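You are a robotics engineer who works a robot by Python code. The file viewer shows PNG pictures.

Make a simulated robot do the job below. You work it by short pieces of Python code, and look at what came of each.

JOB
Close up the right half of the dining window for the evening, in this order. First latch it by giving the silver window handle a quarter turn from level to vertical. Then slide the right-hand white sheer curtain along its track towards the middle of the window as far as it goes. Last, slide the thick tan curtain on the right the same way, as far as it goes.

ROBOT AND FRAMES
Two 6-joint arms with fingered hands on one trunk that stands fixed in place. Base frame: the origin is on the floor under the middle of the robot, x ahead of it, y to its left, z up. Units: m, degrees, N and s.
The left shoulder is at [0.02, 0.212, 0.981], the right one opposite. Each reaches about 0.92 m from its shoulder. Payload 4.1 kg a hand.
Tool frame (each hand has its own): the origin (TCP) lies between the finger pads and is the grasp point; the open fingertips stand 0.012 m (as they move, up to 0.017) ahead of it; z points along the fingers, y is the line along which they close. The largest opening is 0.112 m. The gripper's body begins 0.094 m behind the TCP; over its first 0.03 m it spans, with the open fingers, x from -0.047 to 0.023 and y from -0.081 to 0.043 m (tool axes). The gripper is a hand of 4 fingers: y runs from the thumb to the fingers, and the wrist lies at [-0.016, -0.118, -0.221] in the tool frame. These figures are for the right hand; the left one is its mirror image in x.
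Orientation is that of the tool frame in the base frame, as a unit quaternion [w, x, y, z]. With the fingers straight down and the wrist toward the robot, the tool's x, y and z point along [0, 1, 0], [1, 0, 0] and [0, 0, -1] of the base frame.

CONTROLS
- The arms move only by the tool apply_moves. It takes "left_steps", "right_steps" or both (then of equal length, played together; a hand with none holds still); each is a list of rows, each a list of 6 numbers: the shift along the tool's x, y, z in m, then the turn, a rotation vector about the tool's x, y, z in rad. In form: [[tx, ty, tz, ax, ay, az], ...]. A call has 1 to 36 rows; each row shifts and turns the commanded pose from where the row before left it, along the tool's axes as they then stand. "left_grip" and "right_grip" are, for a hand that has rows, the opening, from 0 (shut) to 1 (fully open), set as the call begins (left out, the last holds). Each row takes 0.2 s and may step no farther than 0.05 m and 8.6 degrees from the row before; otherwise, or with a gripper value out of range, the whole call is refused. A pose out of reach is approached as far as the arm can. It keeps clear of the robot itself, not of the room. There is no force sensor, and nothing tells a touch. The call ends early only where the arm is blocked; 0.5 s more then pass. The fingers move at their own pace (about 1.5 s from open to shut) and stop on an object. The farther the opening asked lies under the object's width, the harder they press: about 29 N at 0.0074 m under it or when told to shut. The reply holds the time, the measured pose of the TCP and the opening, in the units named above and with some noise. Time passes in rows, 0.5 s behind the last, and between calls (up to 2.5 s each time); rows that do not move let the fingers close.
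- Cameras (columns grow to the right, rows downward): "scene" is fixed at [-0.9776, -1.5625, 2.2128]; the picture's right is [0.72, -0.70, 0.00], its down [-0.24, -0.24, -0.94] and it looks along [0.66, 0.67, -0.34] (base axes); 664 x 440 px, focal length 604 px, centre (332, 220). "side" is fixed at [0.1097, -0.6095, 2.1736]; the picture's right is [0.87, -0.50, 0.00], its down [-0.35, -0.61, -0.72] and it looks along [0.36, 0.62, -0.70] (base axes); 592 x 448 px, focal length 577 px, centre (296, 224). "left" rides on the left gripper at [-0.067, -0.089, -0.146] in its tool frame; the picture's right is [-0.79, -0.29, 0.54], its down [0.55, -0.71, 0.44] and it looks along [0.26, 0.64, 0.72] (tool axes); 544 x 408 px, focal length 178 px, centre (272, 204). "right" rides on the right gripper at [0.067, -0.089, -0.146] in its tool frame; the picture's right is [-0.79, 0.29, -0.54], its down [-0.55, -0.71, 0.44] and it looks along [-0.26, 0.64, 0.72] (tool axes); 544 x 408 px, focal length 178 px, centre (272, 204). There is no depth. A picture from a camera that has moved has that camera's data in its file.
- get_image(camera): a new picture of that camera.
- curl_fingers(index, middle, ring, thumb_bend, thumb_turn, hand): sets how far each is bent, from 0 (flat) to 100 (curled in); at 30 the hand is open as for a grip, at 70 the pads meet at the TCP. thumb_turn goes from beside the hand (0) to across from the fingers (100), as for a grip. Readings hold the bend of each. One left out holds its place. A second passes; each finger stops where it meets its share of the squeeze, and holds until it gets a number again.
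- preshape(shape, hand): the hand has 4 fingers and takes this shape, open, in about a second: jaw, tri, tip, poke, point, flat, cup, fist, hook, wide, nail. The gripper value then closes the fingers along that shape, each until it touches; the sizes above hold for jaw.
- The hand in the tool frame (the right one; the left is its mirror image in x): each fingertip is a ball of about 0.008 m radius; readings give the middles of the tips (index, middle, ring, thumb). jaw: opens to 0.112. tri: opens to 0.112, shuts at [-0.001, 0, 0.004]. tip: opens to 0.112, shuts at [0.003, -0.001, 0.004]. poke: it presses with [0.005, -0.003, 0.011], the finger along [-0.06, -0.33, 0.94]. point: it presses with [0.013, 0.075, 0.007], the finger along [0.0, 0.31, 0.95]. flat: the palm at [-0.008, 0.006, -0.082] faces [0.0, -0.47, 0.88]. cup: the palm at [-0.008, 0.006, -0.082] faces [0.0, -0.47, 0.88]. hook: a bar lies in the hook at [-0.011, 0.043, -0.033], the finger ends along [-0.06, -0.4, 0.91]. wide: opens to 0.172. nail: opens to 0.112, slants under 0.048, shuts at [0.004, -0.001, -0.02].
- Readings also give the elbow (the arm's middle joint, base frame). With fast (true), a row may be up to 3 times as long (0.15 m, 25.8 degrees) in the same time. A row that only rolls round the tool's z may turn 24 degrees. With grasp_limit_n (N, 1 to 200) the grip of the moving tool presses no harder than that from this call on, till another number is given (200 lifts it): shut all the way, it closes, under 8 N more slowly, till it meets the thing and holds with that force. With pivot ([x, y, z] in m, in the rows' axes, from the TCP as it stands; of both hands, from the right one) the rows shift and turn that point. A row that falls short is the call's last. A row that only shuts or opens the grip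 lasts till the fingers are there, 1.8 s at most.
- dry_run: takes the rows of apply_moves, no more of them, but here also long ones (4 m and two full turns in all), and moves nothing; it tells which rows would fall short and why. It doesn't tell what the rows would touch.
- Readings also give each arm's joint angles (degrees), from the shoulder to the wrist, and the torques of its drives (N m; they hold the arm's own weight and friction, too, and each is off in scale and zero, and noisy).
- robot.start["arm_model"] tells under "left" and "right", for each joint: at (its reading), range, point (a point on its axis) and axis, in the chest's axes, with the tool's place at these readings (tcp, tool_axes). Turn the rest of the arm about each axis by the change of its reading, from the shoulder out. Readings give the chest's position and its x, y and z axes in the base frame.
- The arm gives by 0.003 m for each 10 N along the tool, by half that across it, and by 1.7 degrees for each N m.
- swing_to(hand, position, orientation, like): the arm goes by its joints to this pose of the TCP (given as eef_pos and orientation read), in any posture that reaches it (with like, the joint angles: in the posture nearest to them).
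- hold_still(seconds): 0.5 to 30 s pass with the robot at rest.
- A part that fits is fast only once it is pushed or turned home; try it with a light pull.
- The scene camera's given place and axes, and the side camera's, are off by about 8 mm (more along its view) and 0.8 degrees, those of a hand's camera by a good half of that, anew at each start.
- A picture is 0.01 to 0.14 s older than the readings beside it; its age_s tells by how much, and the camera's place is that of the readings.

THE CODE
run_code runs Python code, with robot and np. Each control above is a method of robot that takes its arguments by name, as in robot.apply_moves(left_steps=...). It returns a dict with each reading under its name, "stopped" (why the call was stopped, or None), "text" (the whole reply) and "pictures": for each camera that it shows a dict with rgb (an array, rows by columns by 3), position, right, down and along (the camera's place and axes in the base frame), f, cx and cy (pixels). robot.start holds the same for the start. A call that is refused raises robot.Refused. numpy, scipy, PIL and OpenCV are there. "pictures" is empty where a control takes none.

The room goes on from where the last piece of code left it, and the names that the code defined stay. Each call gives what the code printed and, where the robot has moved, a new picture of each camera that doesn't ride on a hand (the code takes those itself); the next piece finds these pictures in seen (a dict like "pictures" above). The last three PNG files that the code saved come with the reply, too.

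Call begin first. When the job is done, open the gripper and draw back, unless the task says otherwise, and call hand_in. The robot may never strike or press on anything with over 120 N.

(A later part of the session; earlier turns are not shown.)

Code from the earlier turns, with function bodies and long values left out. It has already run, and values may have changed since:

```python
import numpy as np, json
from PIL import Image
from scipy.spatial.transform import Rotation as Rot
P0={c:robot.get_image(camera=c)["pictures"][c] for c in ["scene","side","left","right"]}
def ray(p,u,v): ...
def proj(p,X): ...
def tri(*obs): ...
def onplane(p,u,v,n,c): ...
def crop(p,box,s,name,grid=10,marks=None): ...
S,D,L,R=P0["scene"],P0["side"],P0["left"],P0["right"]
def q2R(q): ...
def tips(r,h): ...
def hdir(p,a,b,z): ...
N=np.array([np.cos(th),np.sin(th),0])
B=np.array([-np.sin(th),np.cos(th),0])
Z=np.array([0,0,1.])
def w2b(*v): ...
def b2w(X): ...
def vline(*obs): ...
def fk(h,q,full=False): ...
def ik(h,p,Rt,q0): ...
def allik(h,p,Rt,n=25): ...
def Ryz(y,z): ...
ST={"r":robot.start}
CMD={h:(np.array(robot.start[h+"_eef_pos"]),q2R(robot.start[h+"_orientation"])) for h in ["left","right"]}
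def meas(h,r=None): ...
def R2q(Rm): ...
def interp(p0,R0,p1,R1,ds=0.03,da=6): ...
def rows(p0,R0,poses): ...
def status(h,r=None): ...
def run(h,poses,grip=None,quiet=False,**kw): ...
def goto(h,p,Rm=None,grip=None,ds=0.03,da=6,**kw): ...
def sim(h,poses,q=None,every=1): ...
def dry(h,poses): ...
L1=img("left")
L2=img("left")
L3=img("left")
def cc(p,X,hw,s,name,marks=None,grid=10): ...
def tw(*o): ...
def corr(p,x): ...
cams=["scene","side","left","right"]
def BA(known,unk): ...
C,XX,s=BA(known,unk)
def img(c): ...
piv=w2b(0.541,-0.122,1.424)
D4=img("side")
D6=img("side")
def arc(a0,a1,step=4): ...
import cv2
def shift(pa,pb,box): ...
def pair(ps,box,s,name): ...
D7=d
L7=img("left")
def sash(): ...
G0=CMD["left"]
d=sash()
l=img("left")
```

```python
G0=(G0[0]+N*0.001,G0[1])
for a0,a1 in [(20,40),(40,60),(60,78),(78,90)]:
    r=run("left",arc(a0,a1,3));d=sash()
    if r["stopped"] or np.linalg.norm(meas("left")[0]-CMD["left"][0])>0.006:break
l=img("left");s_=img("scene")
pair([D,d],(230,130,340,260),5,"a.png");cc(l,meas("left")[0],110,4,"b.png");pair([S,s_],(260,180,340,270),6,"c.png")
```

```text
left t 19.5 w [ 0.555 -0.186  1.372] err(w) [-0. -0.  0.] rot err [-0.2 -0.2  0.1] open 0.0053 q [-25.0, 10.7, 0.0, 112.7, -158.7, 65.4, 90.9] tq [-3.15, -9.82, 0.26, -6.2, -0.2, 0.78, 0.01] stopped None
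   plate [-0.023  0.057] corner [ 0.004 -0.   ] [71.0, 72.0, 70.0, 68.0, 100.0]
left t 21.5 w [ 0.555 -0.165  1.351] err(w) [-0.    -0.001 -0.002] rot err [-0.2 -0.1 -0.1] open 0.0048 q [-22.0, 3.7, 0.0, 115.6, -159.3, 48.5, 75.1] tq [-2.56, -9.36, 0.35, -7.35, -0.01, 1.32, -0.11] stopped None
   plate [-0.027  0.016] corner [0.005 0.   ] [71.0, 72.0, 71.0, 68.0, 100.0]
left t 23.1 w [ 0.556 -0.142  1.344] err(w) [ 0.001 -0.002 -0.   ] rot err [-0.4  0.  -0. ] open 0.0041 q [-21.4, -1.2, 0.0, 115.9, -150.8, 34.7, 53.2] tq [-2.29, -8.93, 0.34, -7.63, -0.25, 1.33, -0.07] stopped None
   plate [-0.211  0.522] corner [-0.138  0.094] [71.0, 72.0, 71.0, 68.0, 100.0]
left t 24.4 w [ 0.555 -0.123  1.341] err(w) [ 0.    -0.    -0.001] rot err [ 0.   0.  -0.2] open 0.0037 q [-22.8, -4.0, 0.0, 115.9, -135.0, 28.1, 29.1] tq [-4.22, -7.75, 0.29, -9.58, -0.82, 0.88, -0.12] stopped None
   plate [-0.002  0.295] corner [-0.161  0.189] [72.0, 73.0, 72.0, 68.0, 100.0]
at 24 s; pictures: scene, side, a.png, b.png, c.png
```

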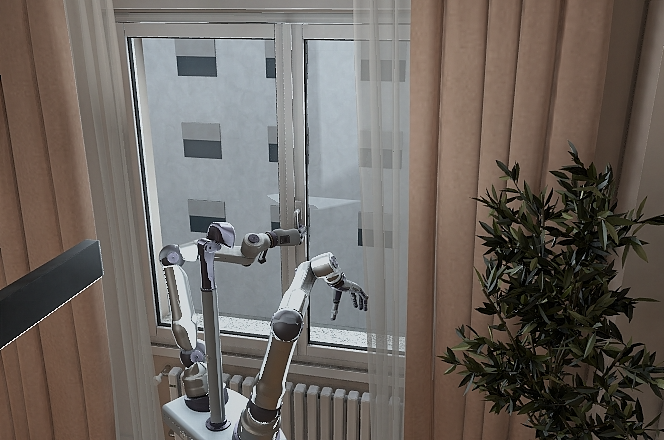

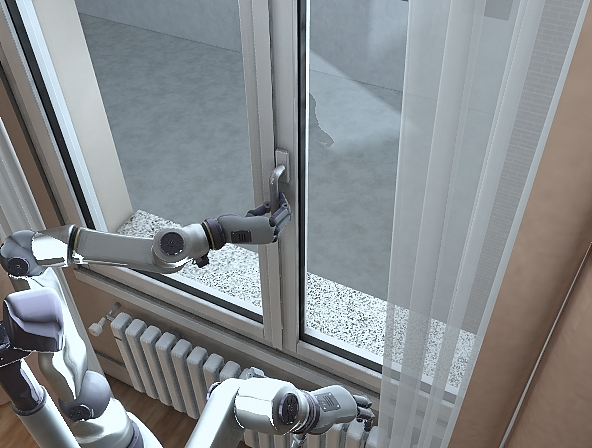

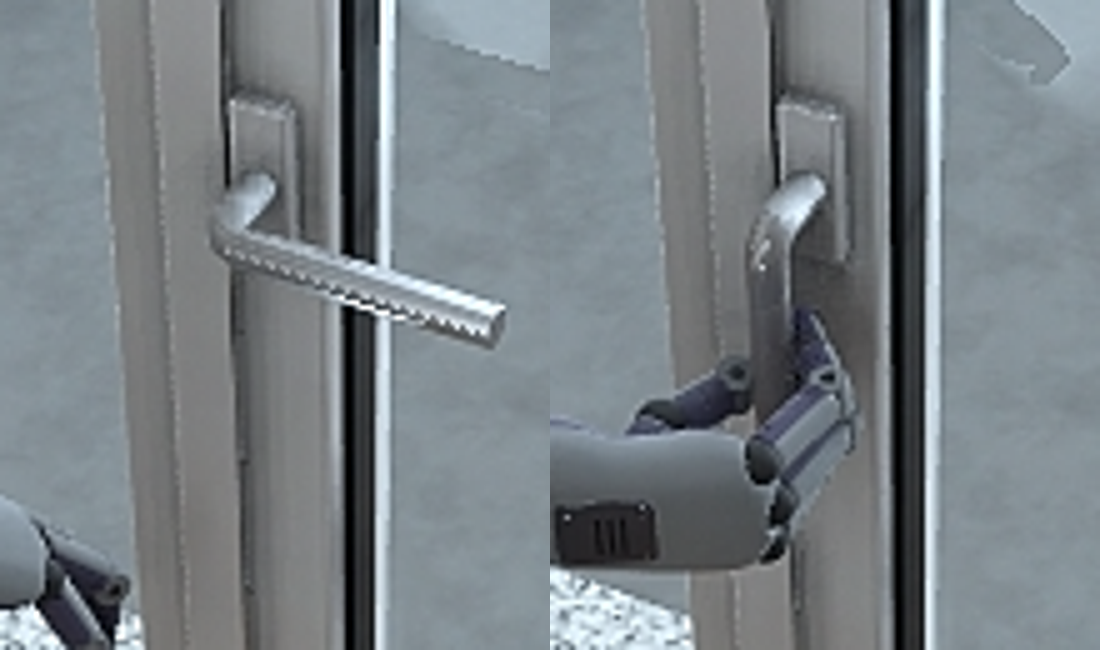

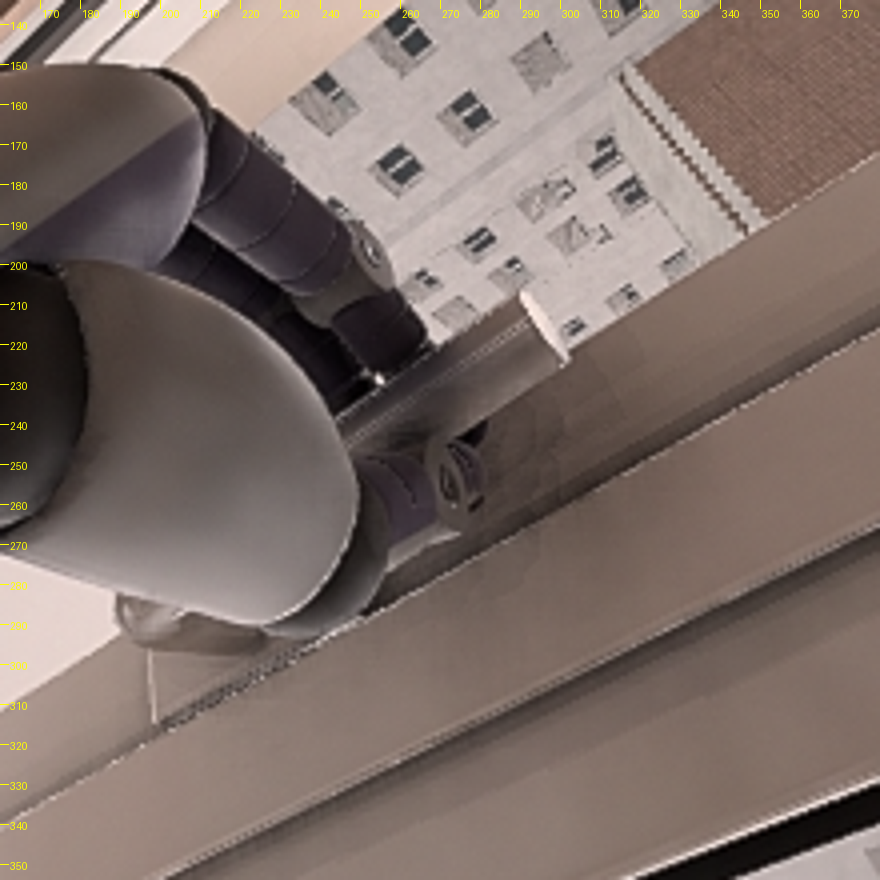

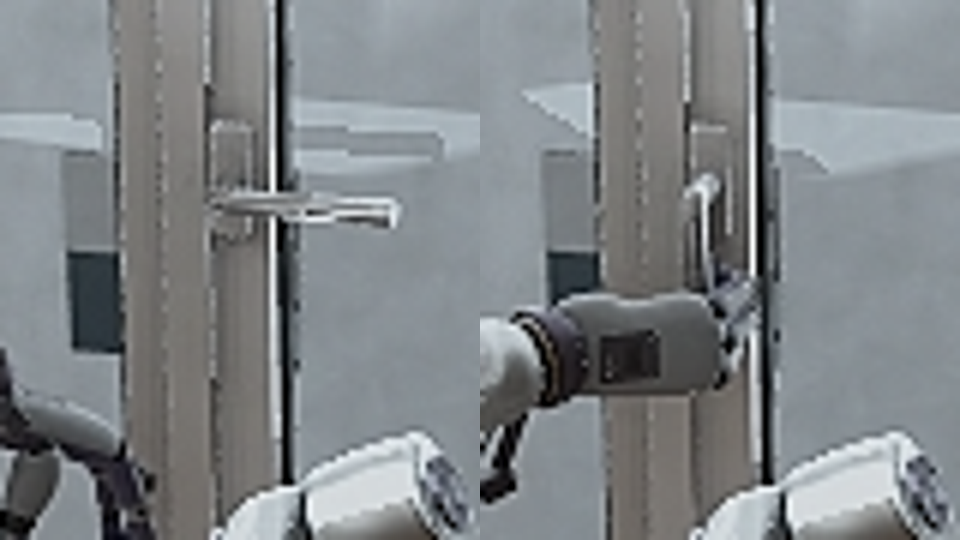

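```python
G0=(G0[0]+N*0.0015,G0[1])
run("left",arc(90,93,1.5));d2=sash()
l2=img("left")
pair([d,d2],(255,140,315,240),8,"a.png");pair([l,l2],(190,170,330,320),4,"b.png")
```

```text
left t 25.2 w [ 0.556 -0.121  1.342] err(w) [-0.    -0.002 -0.   ] rot err [-0.2 -0.3 -0. ] open 0.0032 q [-23.7, -4.0, 0.0, 115.6, -130.0, 28.0, 22.1] tq [-3.04, -8.14, 0.31, -8.71, -0.45, 1.24, -0.16] stopped None
   plate [-0.061  0.216] corner [-0.274  0.333] [71.0, 73.0, 72.0, 69.0, 100.0]
at 25 s; pictures: scene, side, a.png, b.png
```

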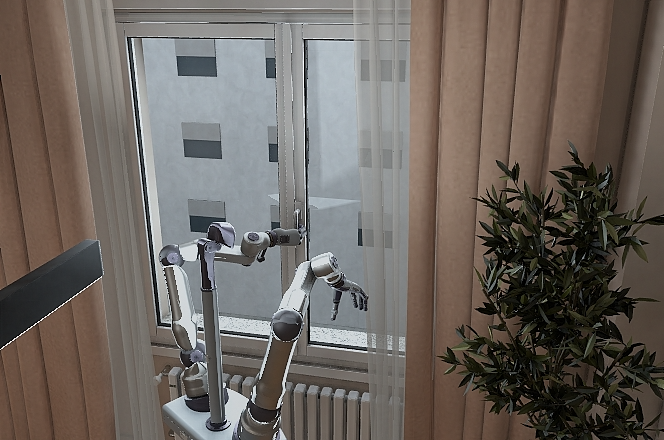

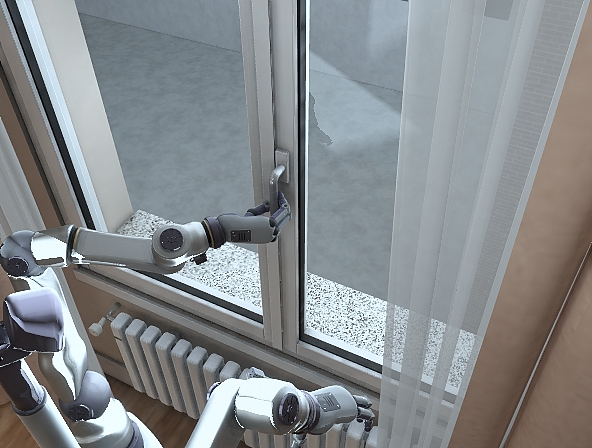

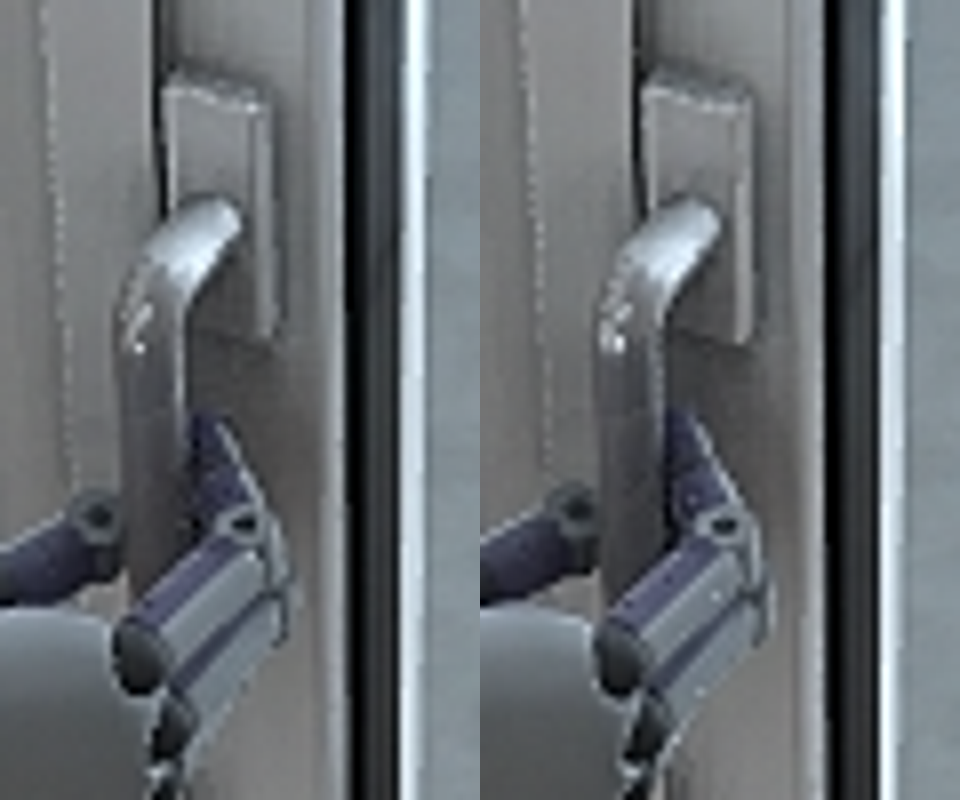

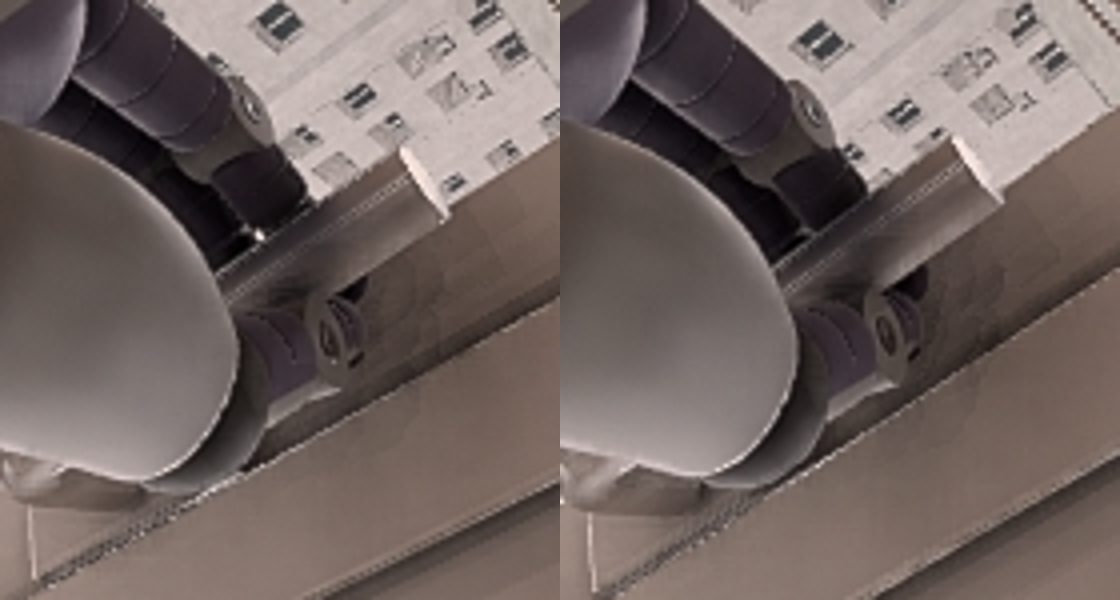

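```python
run("left",arc(93,91,2))
run("left",[CMD["left"]],grip=0.55)
run("left",[CMD["left"]]*2);sash()
p=CMD["left"][0]
goto("left",p-N*0.10,ds=0.02);d3=sash()
l3=img("left");s3=img("scene")
pv=w2b(0.538,-0.122,1.424)
pair([D,d3],(245,130,340,260),6,"a.png");cc(l3,pv-Z*.06,110,4,"b.png",[pv,pv-Z*.123]);cc(s3,pv-Z*.05,35,10,"c.png",[pv,pv-Z*.123])
```

```text
left t 25.8 w [ 0.556 -0.121  1.342] err(w) [-0.  0. -0.] rot err [ 0.  -0.2  0.2] open 0.0032 q [-23.1, -3.9, 0.0, 115.7, -133.0, 28.2, 26.1] tq [-4.15, -7.03, 0.34, -8.63, -0.93, 0.36, -0.04] stopped None
left t 27.6 w [ 0.556 -0.12   1.342] err(w) [-0.001  0.001  0.   ] rot err [0.2 0.1 0.1] open 0.0604 q [-23.5, -3.9, 0.0, 115.7, -132.3, 28.4, 25.5] tq [-2.25, -5.54, 0.32, -7.09, -0.19, 0.61, 0.14] stopped None
left t 28.1 w [ 0.556 -0.12   1.342] err(w) [-0.001  0.001  0.   ] rot err [0.2 0.1 0.1] open 0.0604 q [-23.5, -3.9, 0.0, 115.7, -132.3, 28.4, 25.5] tq [-2.46, -5.64, 0.35, -7.03, -0.18, 0.62, 0.11] stopped None
   plate [-0.029  0.017] corner [-0.045  0.002] [48.0, 48.0, 48.0, 48.0, 100.0]
left t 29.6 w [ 0.457 -0.12   1.341] err(w) [ 0.001  0.001 -0.001] rot err [0.2 0.1 0.1] open 0.0604 q [-44.1, -8.6, 0.0, 125.8, -115.7, 46.9, 15.6] tq [-2.03, -1.5, 0.32, -7.05, -0.71, 0.46, 0.1] stopped None
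   plate [-0.012  0.046] corner [-0.047 -0.005] [48.0, 48.0, 48.0, 48.0, 100.0]
at 30 s; pictures: scene, side, a.png, b.png, c.png
```

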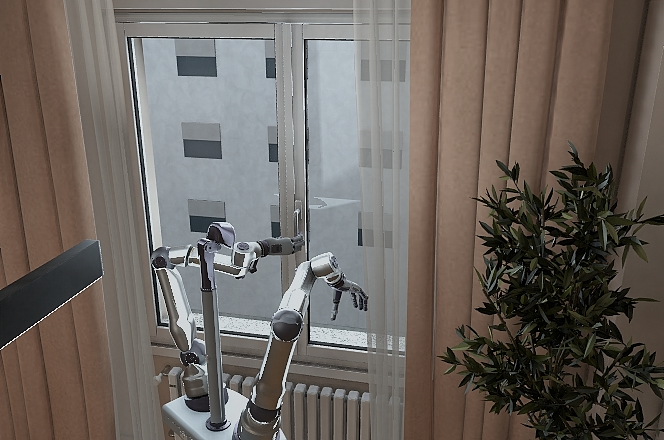

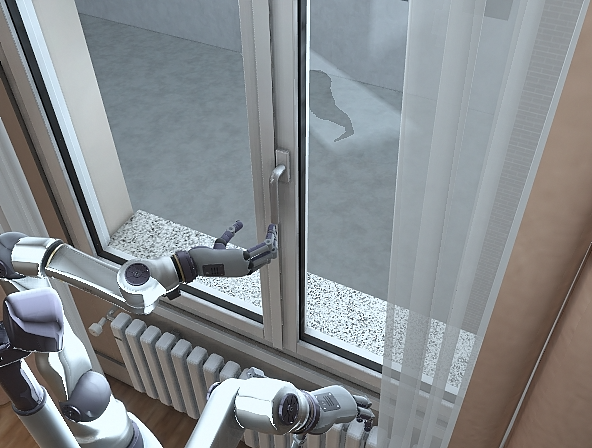

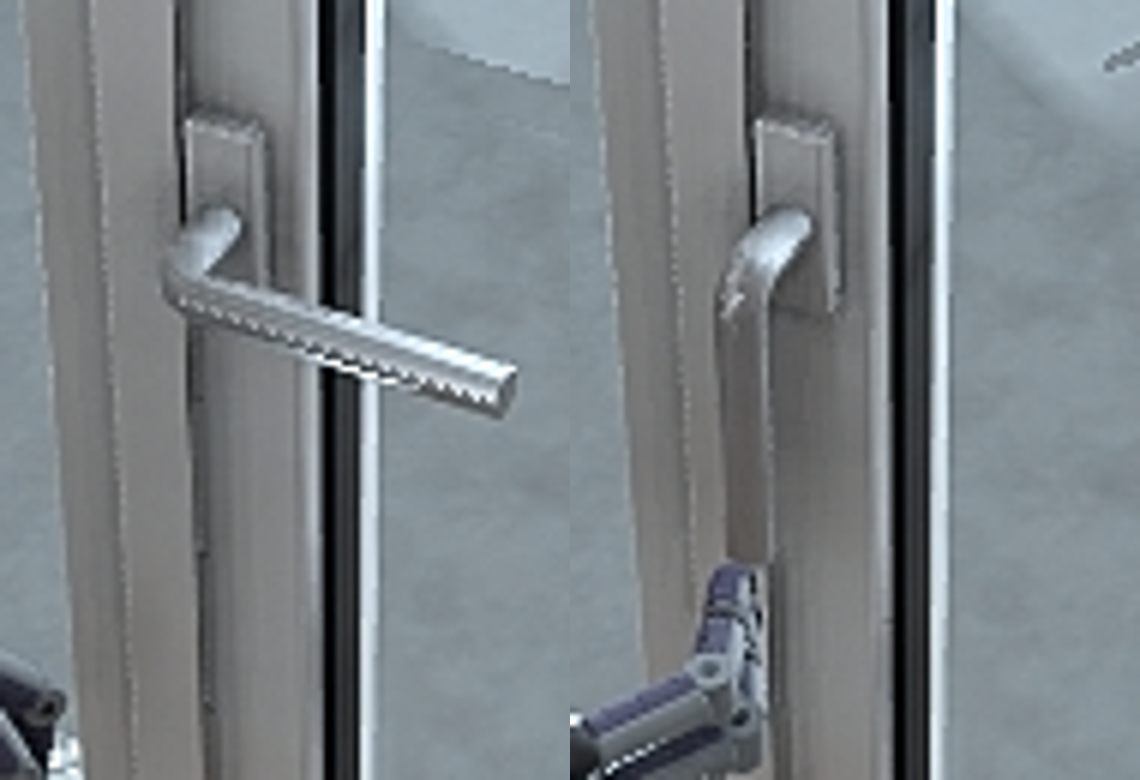

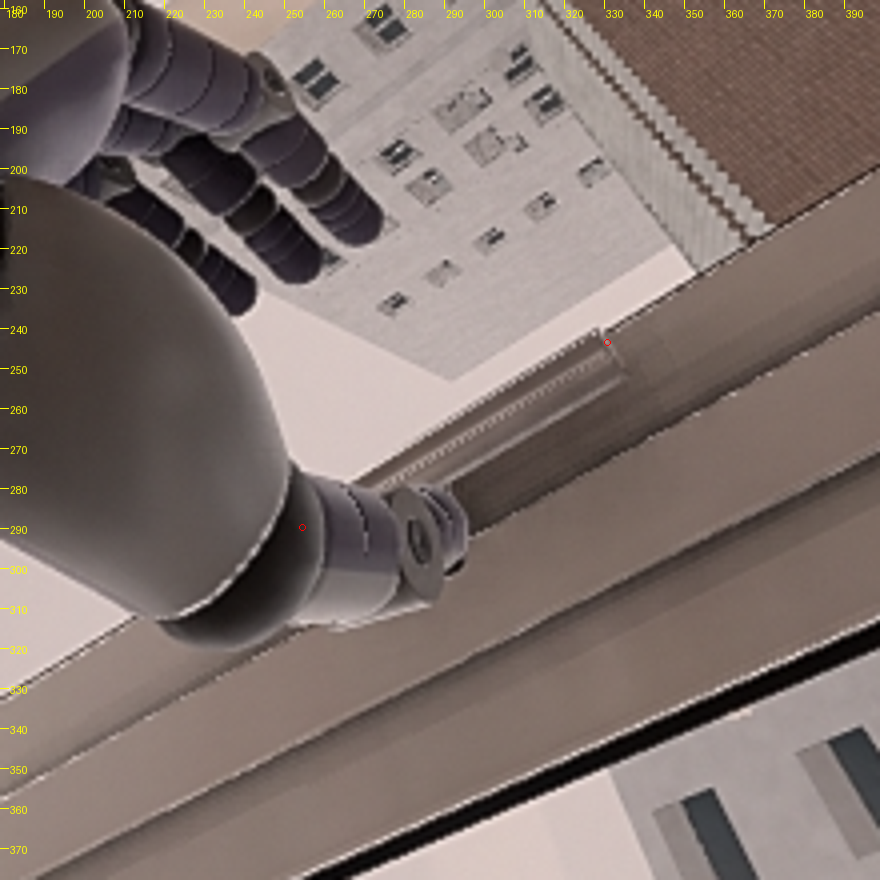

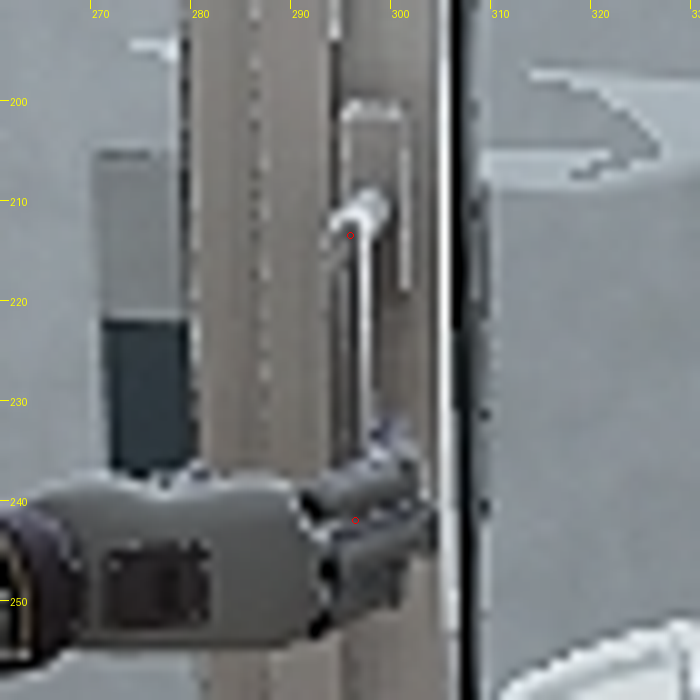

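```python
S,D,L,R=[corr(P0[c],C[c]) for c in cams]
L1c,L2c,L3c=[corr(p,C["left"]) for p in (L1,L2,L3)]
crop(l3,(0,0,544,408),2,"a.png",grid=20);crop(L3c,(0,0,544,408),2,"b.png",grid=20)
def edgeplane(p,a,b):
    o,d1=ray(p,*a);_,d2=ray(p,*b);n=np.cross(d1,d2);n/=np.linalg.norm(n);return n,n@o
def edge_at(pl,z):
    A=np.array([n[:2] for n,c in pl]);b=np.array([c-n[2]*z for n,c in pl]);x=np.linalg.lstsq(A,b,rcond=None)[0]
    return b2w([x[0],x[1],z]),(A@x-b).round(3)
pl=[edgeplane(S,(357,120),(368,340)),edgeplane(D,(408,0),(378,420)),edgeplane(R,(315,0),(230,170)),edgeplane(L,(426,0),(420,120))]
for z in [0.6,1.0,1.2,1.4,1.8]:print(edge_at(pl,z))
pl=[edgeplane(S,(410,20),(405,380)),edgeplane(D,(592,0),(447,448)),edgeplane(R,(544,13),(360,151)),edgeplane(L,(488,0),(450,160))]
for z in [0.6,1.0,1.2,1.4,1.8]:print(edge_at(pl,z))
```

```text
(array([ 0.431, -0.465,  0.6  ]), array([ 0.001, -0.007,  0.009, -0.006]))
(array([ 0.435, -0.438,  1.   ]), array([ 0.001, -0.006,  0.007, -0.005]))
(array([ 0.437, -0.424,  1.2  ]), array([ 0.001, -0.005,  0.006, -0.004]))
(array([ 0.439, -0.411,  1.4  ]), array([ 0.001, -0.004,  0.005, -0.003]))
(array([ 0.442, -0.383,  1.8  ]), array([ 0.001, -0.003,  0.003, -0.002]))
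(array([ 0.37 , -0.615,  0.6  ]), array([-0.005, -0.   ,  0.013, -0.012]))
(array([ 0.377, -0.604,  1.   ]), array([-0.007, -0.001,  0.019, -0.017]))
(array([ 0.381, -0.599,  1.2  ]), array([-0.008, -0.001,  0.022, -0.02 ]))
(array([ 0.384, -0.593,  1.4  ]), array([-0.009, -0.002,  0.025, -0.022]))
(array([ 0.391, -0.582,  1.8  ]), array([-0.01 , -0.002,  0.031, -0.028]))
at 30 s; pictures: a.png, b.png
```

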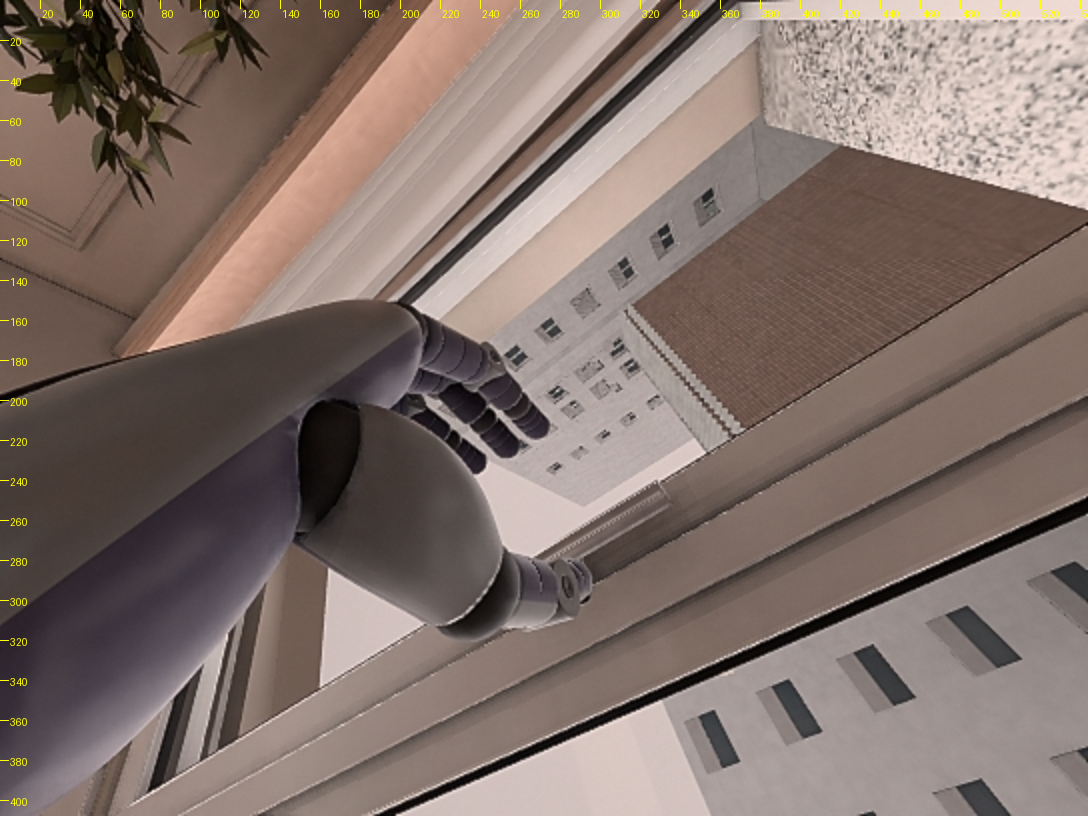

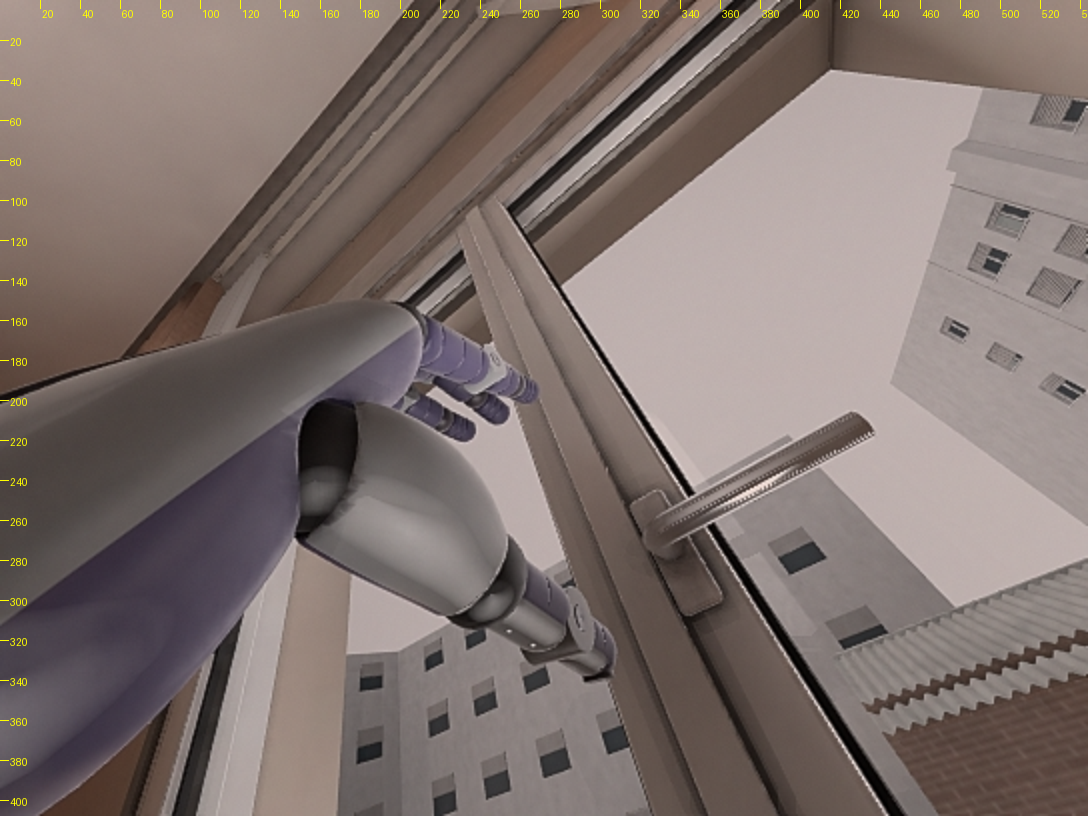

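```python
print("pot soil", [b2w(onplane(R,308,318,Z,z)) for z in (0.25,0.35,0.45)])
print("plant axis",vline((R,308,318),(S,560,430)))
for uv in [(440,357),(475,198),(480,260),(455,330),(570,143),(498,161)]:
    print(uv,[b2w(onplane(S,*uv,N,a)) for a in (-0.1,0.05,0.2)])
for uv in [(97,52),(77,100),(133,35)]:
    print(uv,[b2w(onplane(l3,*uv,B,b)) for b in (-0.9,-1.1)])
RC=Ryz(N,-B)
print("left grip poses")
for b in [-0.62,-0.43,-0.3,-0.1,0.05]:
  for z in [1.2,1.45]:
    print(b,z,[q.round(0) for q in allik("left",w2b(0.40,b,z),RC,8)])
```

```text
pot soil [array([-0.091, -1.234,  0.25 ]), array([-0.067, -1.146,  0.35 ]), array([-0.042, -1.059,  0.45 ])]
plant axis (array([ 0.567, -0.954]), array([-0.056, -1.108]), array([-0.,  0.]))
(440, 357) [array([-0.1  , -0.739,  1.237]), array([ 0.05 , -0.737,  1.144]), array([ 0.2  , -0.735,  1.051])]
(475, 198) [array([-0.1  , -0.8  ,  1.733]), array([ 0.05 , -0.804,  1.687]), array([ 0.2  , -0.808,  1.641])]
(480, 260) [array([-0.1  , -0.828,  1.556]), array([ 0.05 , -0.834,  1.494]), array([ 0.2  , -0.84 ,  1.431])]
(455, 330) [array([-0.1  , -0.775,  1.332]), array([ 0.05 , -0.777,  1.248]), array([ 0.2  , -0.778,  1.164])]
(570, 143) [array([-0.1  , -1.019,  1.892]), array([ 0.05 , -1.043,  1.861]), array([ 0.2  , -1.068,  1.831])]
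(498, 161) [array([-0.1  , -0.85 ,  1.836]), array([ 0.05 , -0.858,  1.8  ]), array([ 0.2  , -0.867,  1.765])]
(97, 52) [array([ 0.229, -0.9  ,  1.566]), array([ 0.208, -1.1  ,  1.633])]
(77, 100) [array([ 0.253, -0.9  ,  1.747]), array([ 0.238, -1.1  ,  1.856])]
(133, 35) [array([ 0.266, -0.9  ,  1.447]), array([ 0.254, -1.1  ,  1.486])]
left grip poses
-0.62 1.2 [array([ -40.,   60.,    0.,   66., -140.,   35., -141.])]
-0.62 1.45 []
-0.43 1.2 [array([ -33.,   30.,    0.,  113., -160.,   48., -121.])]
-0.43 1.45 [array([126., -80.,   0.,  51., 143.,  73.,  88.])]
-0.3 1.2 []
-0.3 1.45 [array([126., -80.,   0.,  78., 144.,  95.,  72.])]
-0.1 1.2 []
-0.1 1.45 [array([-40., -21.,   0., 115., -81.,  22., 154.])]
0.05 1.2 [array([ 53., -30.,   0., 134.,  88.,  71., -31.])]
0.05 1.45 [array([-41., -37.,   0., 109., -43.,  33., 112.])]
at 30 s; pictures: none, as the robot has not moved
```

```python
def Rz(a): return Rot.from_rotvec(Z*np.radians(a)).as_matrix()
def Rab(ax,a): return Rot.from_rotvec(np.array(ax)*np.radians(a)).as_matrix()
RS=Ryz(-B,N)
pr=interp(*CMD["right"],w2b(0.17,-0.50,1.25),CMD["right"][1])
pr+=interp(*pr[-1],w2b(0.18,-0.55,1.42),Ryz(Z,N))
sim("right",pr,every=3);dry("right",pr)
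pl_=interp(*CMD["left"],w2b(0.40,-0.22,1.40),Rz(-35)@RS)
sim("left",pl_,every=2);dry("left",pl_)
```

```text
0 [ 0.203 -0.416  1.197] [-33.  -6.   0. 101. -38.  66.  37.] 0.0 elb [-0.176 -0.294  1.331] wr [ 0.096 -0.365  1.419]
3 [ 0.178 -0.479  1.237] [-24.  -4.   0.  85. -31.  72.  20.] 0.0 elb [-0.161 -0.296  1.334] wr [ 0.071 -0.428  1.458]
6 [ 0.171 -0.506  1.271] [-19.  -8.   0.  83. -25.  63.  11.] 0.0 elb [-0.184 -0.29   1.331] wr [ 0.021 -0.45   1.465]
9 [ 0.173 -0.516  1.303] [-12. -14.   0.  87. -11.  45.  -3.] 0.0 elb [-0.22  -0.273  1.325] wr [-0.029 -0.461  1.442]
12 [ 0.175 -0.525  1.335] [  2. -15.   0.  85.  26.  38. -38.] 0.0 elb [-0.223 -0.256  1.328] wr [-0.062 -0.48   1.406]
15 [ 0.177 -0.534  1.367] [ 23. -13.   0.  82.  73.  50. -76.] 0.0 elb [-0.197 -0.255  1.336] wr [-0.073 -0.507  1.364]
18 [ 0.179 -0.544  1.399] [ 34.  -7.   0.  84. 101.  66. -96.] 0.0 elb [-0.176 -0.284  1.334] wr [-0.061 -0.541  1.324]
20 [ 0.18 -0.55  1.42] [  36.   -2.    0.   83.  113.   76. -104.] 0.0 elb [-0.164 -0.313  1.328] wr [-0.041 -0.567  1.302]
every row is in reach
right fingertips at the last pose, as now bent (base frame): [[0.45, -0.346, 1.482], [0.462, -0.365, 1.483], [0.472, -0.386, 1.483], [0.455, -0.357, 1.355]]
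0 [ 0.447 -0.138  1.352] [ -43.   -9.    0.  124. -117.   40.   15.] 0.0 elb [0.199 0.293 1.327] wr [0.239 0.002 1.37 ]
2 [ 0.428 -0.171  1.371] [ -41.   -9.    0.  119. -119.   24.   15.] 0.0 elb [0.198 0.293 1.327] wr [0.253 0.008 1.389]
4 [ 0.409 -0.204  1.39 ] [ -36.   -7.    0.  112. -132.    6.   26.] 0.0 elb [0.2   0.283 1.33 ] wr [0.274 0.007 1.407]
5 [ 0.4  -0.22  1.4 ] [ -36.   -6.    0.  109. -123.    0.   17.] 0.0053 elb [0.204 0.274 1.332] wr [0.285 0.003 1.423]
left hand would fall short: row 6 (row 6: the arm can't take that pose from this posture; short by 0.013 m and 4.0 degrees; no clear posture reaches the last pose from here; it does with the tool turned by [0.0, 0.0, 15.0] degrees about the base axes)
left fingertips at the last pose, as now bent (base frame): [[0.458, -0.001, 1.39], [0.458, -0.001, 1.411], [0.455, -0.002, 1.432], [0.46, 0.077, 1.4]]
at 30 s; pictures: scene, side
```

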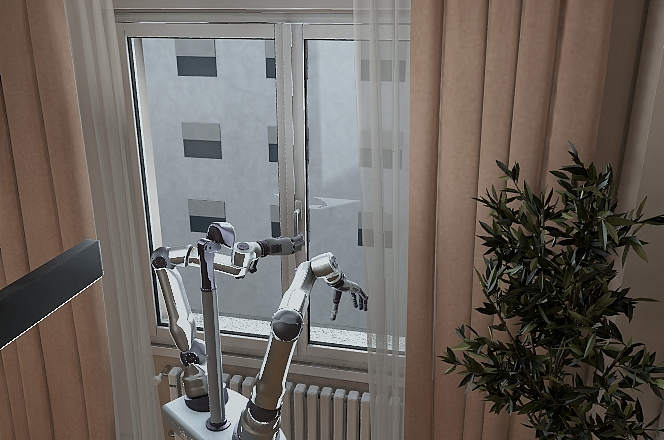

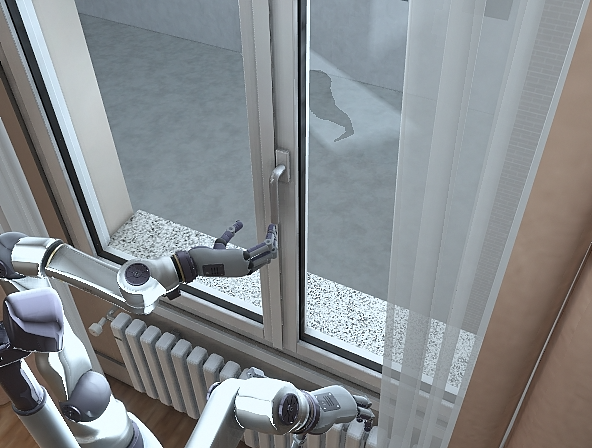

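```python
run("right",pr)
pl_=interp(*CMD["left"],w2b(0.42,-0.20,1.42),Rz(-22)@RS)
sim("left",pl_,every=2)
run("left",pl_)
Ra=img("right");La=img("left")
crop(Ra,(0,0,544,408),2,"a.png",grid=20);crop(La,(0,0,544,408),2,"b.png",grid=20)
```

```text
right t 34.3 w [ 0.179 -0.551  1.419] err(w) [-0.001 -0.001 -0.001] rot err [-0.4 -0.2 -0.4] open 0.1114 q [35.7, -2.5, 0.0, 83.3, 113.3, 76.1, -105.0] tq [-2.66, -10.74, -0.19, -4.71, 1.74, 0.15, 0.13] stopped None
0 [ 0.447 -0.141  1.361] [ -45.   -8.    0.  122. -114.   41.   13.] 0.0 elb [0.201 0.287 1.328] wr [ 0.238 -0.003  1.38 ]
2 [ 0.429 -0.18   1.401] [ -46.   -6.    0.  113. -108.   28.    4.] 0.0 elb [0.204 0.276 1.331] wr [ 0.251 -0.004  1.418]
3 [ 0.42 -0.2   1.42] [ -46.   -5.    0.  108. -101.   22.   -3.] 0.0 elb [0.206 0.267 1.334] wr [ 0.259 -0.007  1.436]
left t 35.6 w [ 0.419 -0.201  1.42 ] err(w) [-0.001 -0.001 -0.   ] rot err [ 0.2 -0.   0.2] open 0.0604 q [-46.9, -4.5, 0.0, 108.3, -100.4, 23.3, -3.4] tq [-1.43, -3.65, 0.26, -6.82, -0.6, -0.15, 0.15] stopped None
at 36 s; pictures: scene, side, a.png, b.png
```

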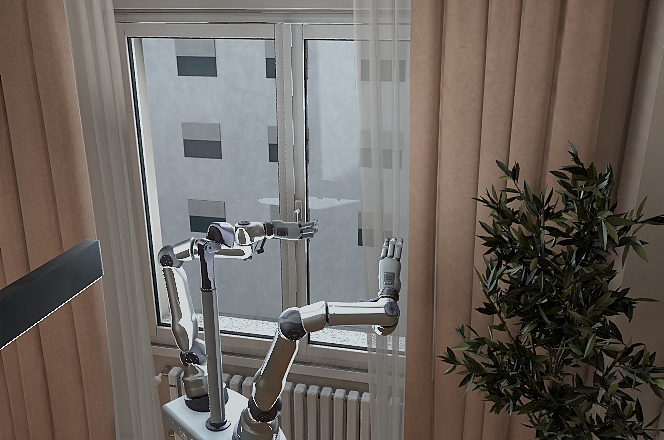

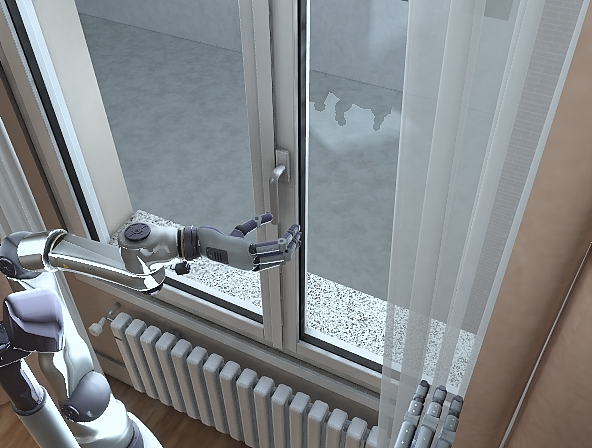

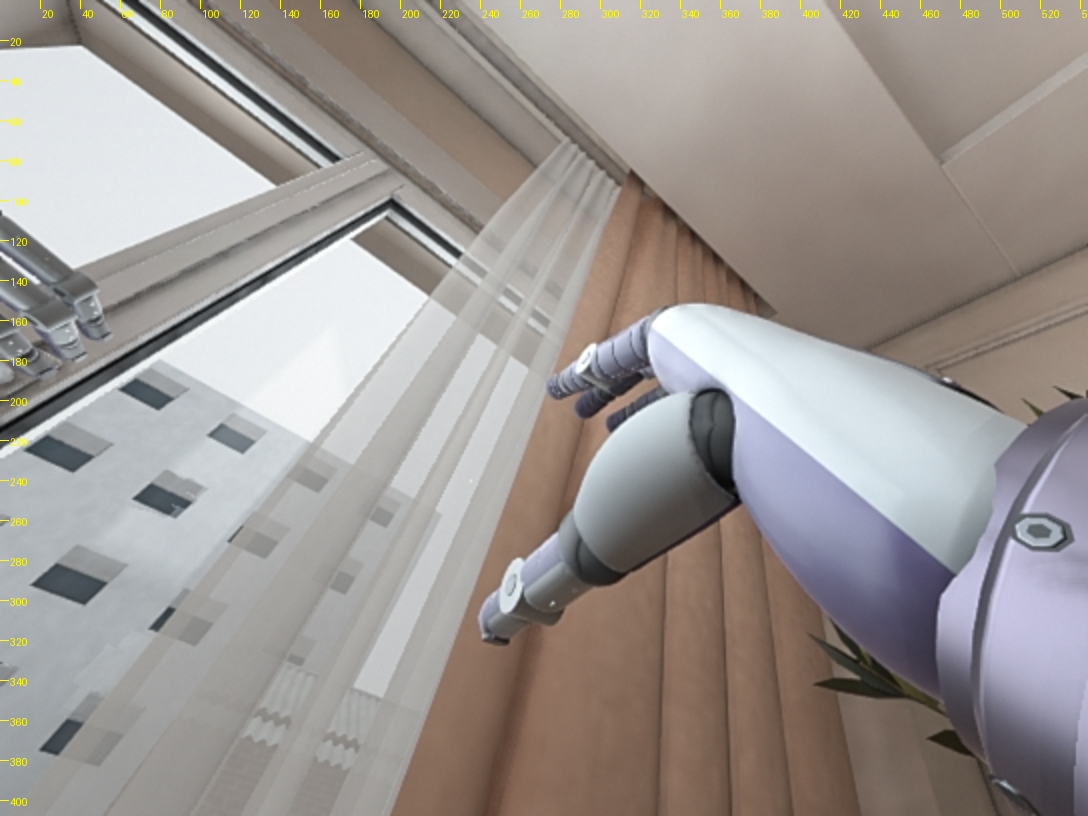

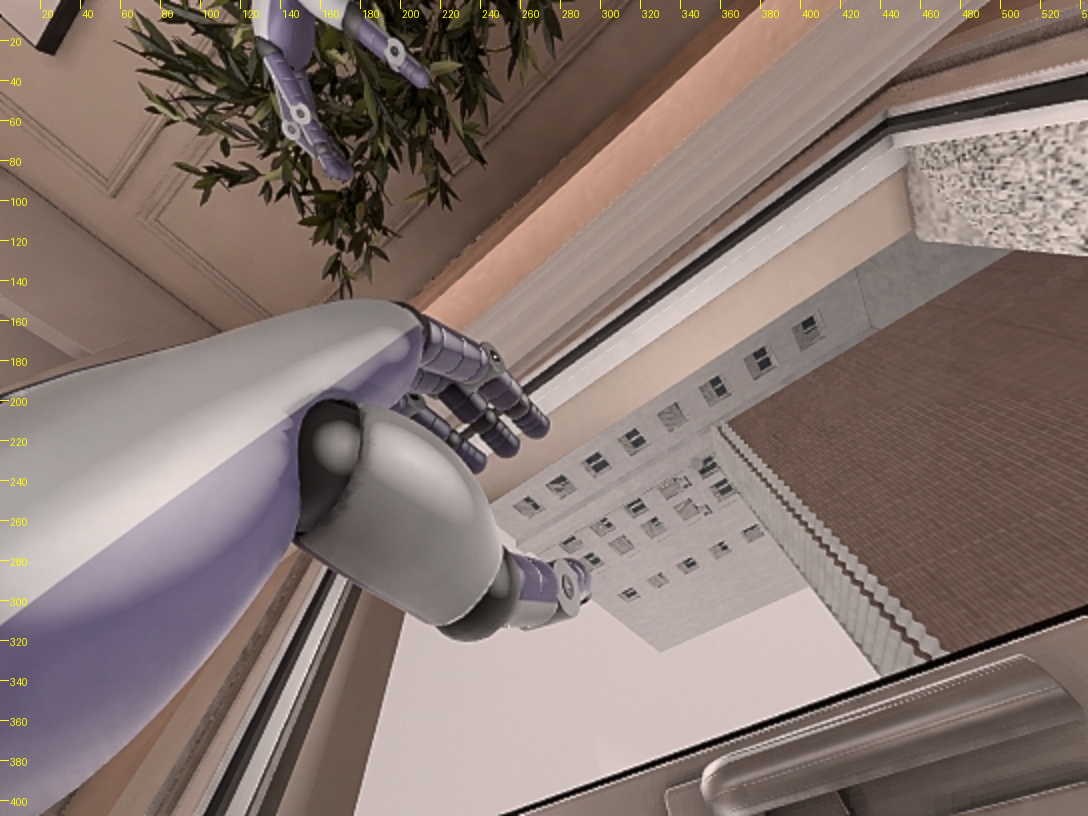

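```python
crop(Ra,(200,0,400,170),6,"a.png",grid=20)
crop(R,(160,180,300,290),8,"b.png",grid=10)
crop(L1c,(60,0,300,190),5,"c.png",grid=20)
print("sheer top corner",tw((Ra,283,70),(L1c,229,22)))
```

```text
sheer top corner (array([ 0.437, -0.353,  2.699]), [0.0034, 0.0034])
at 36 s; pictures: a.png, b.png, c.png
```

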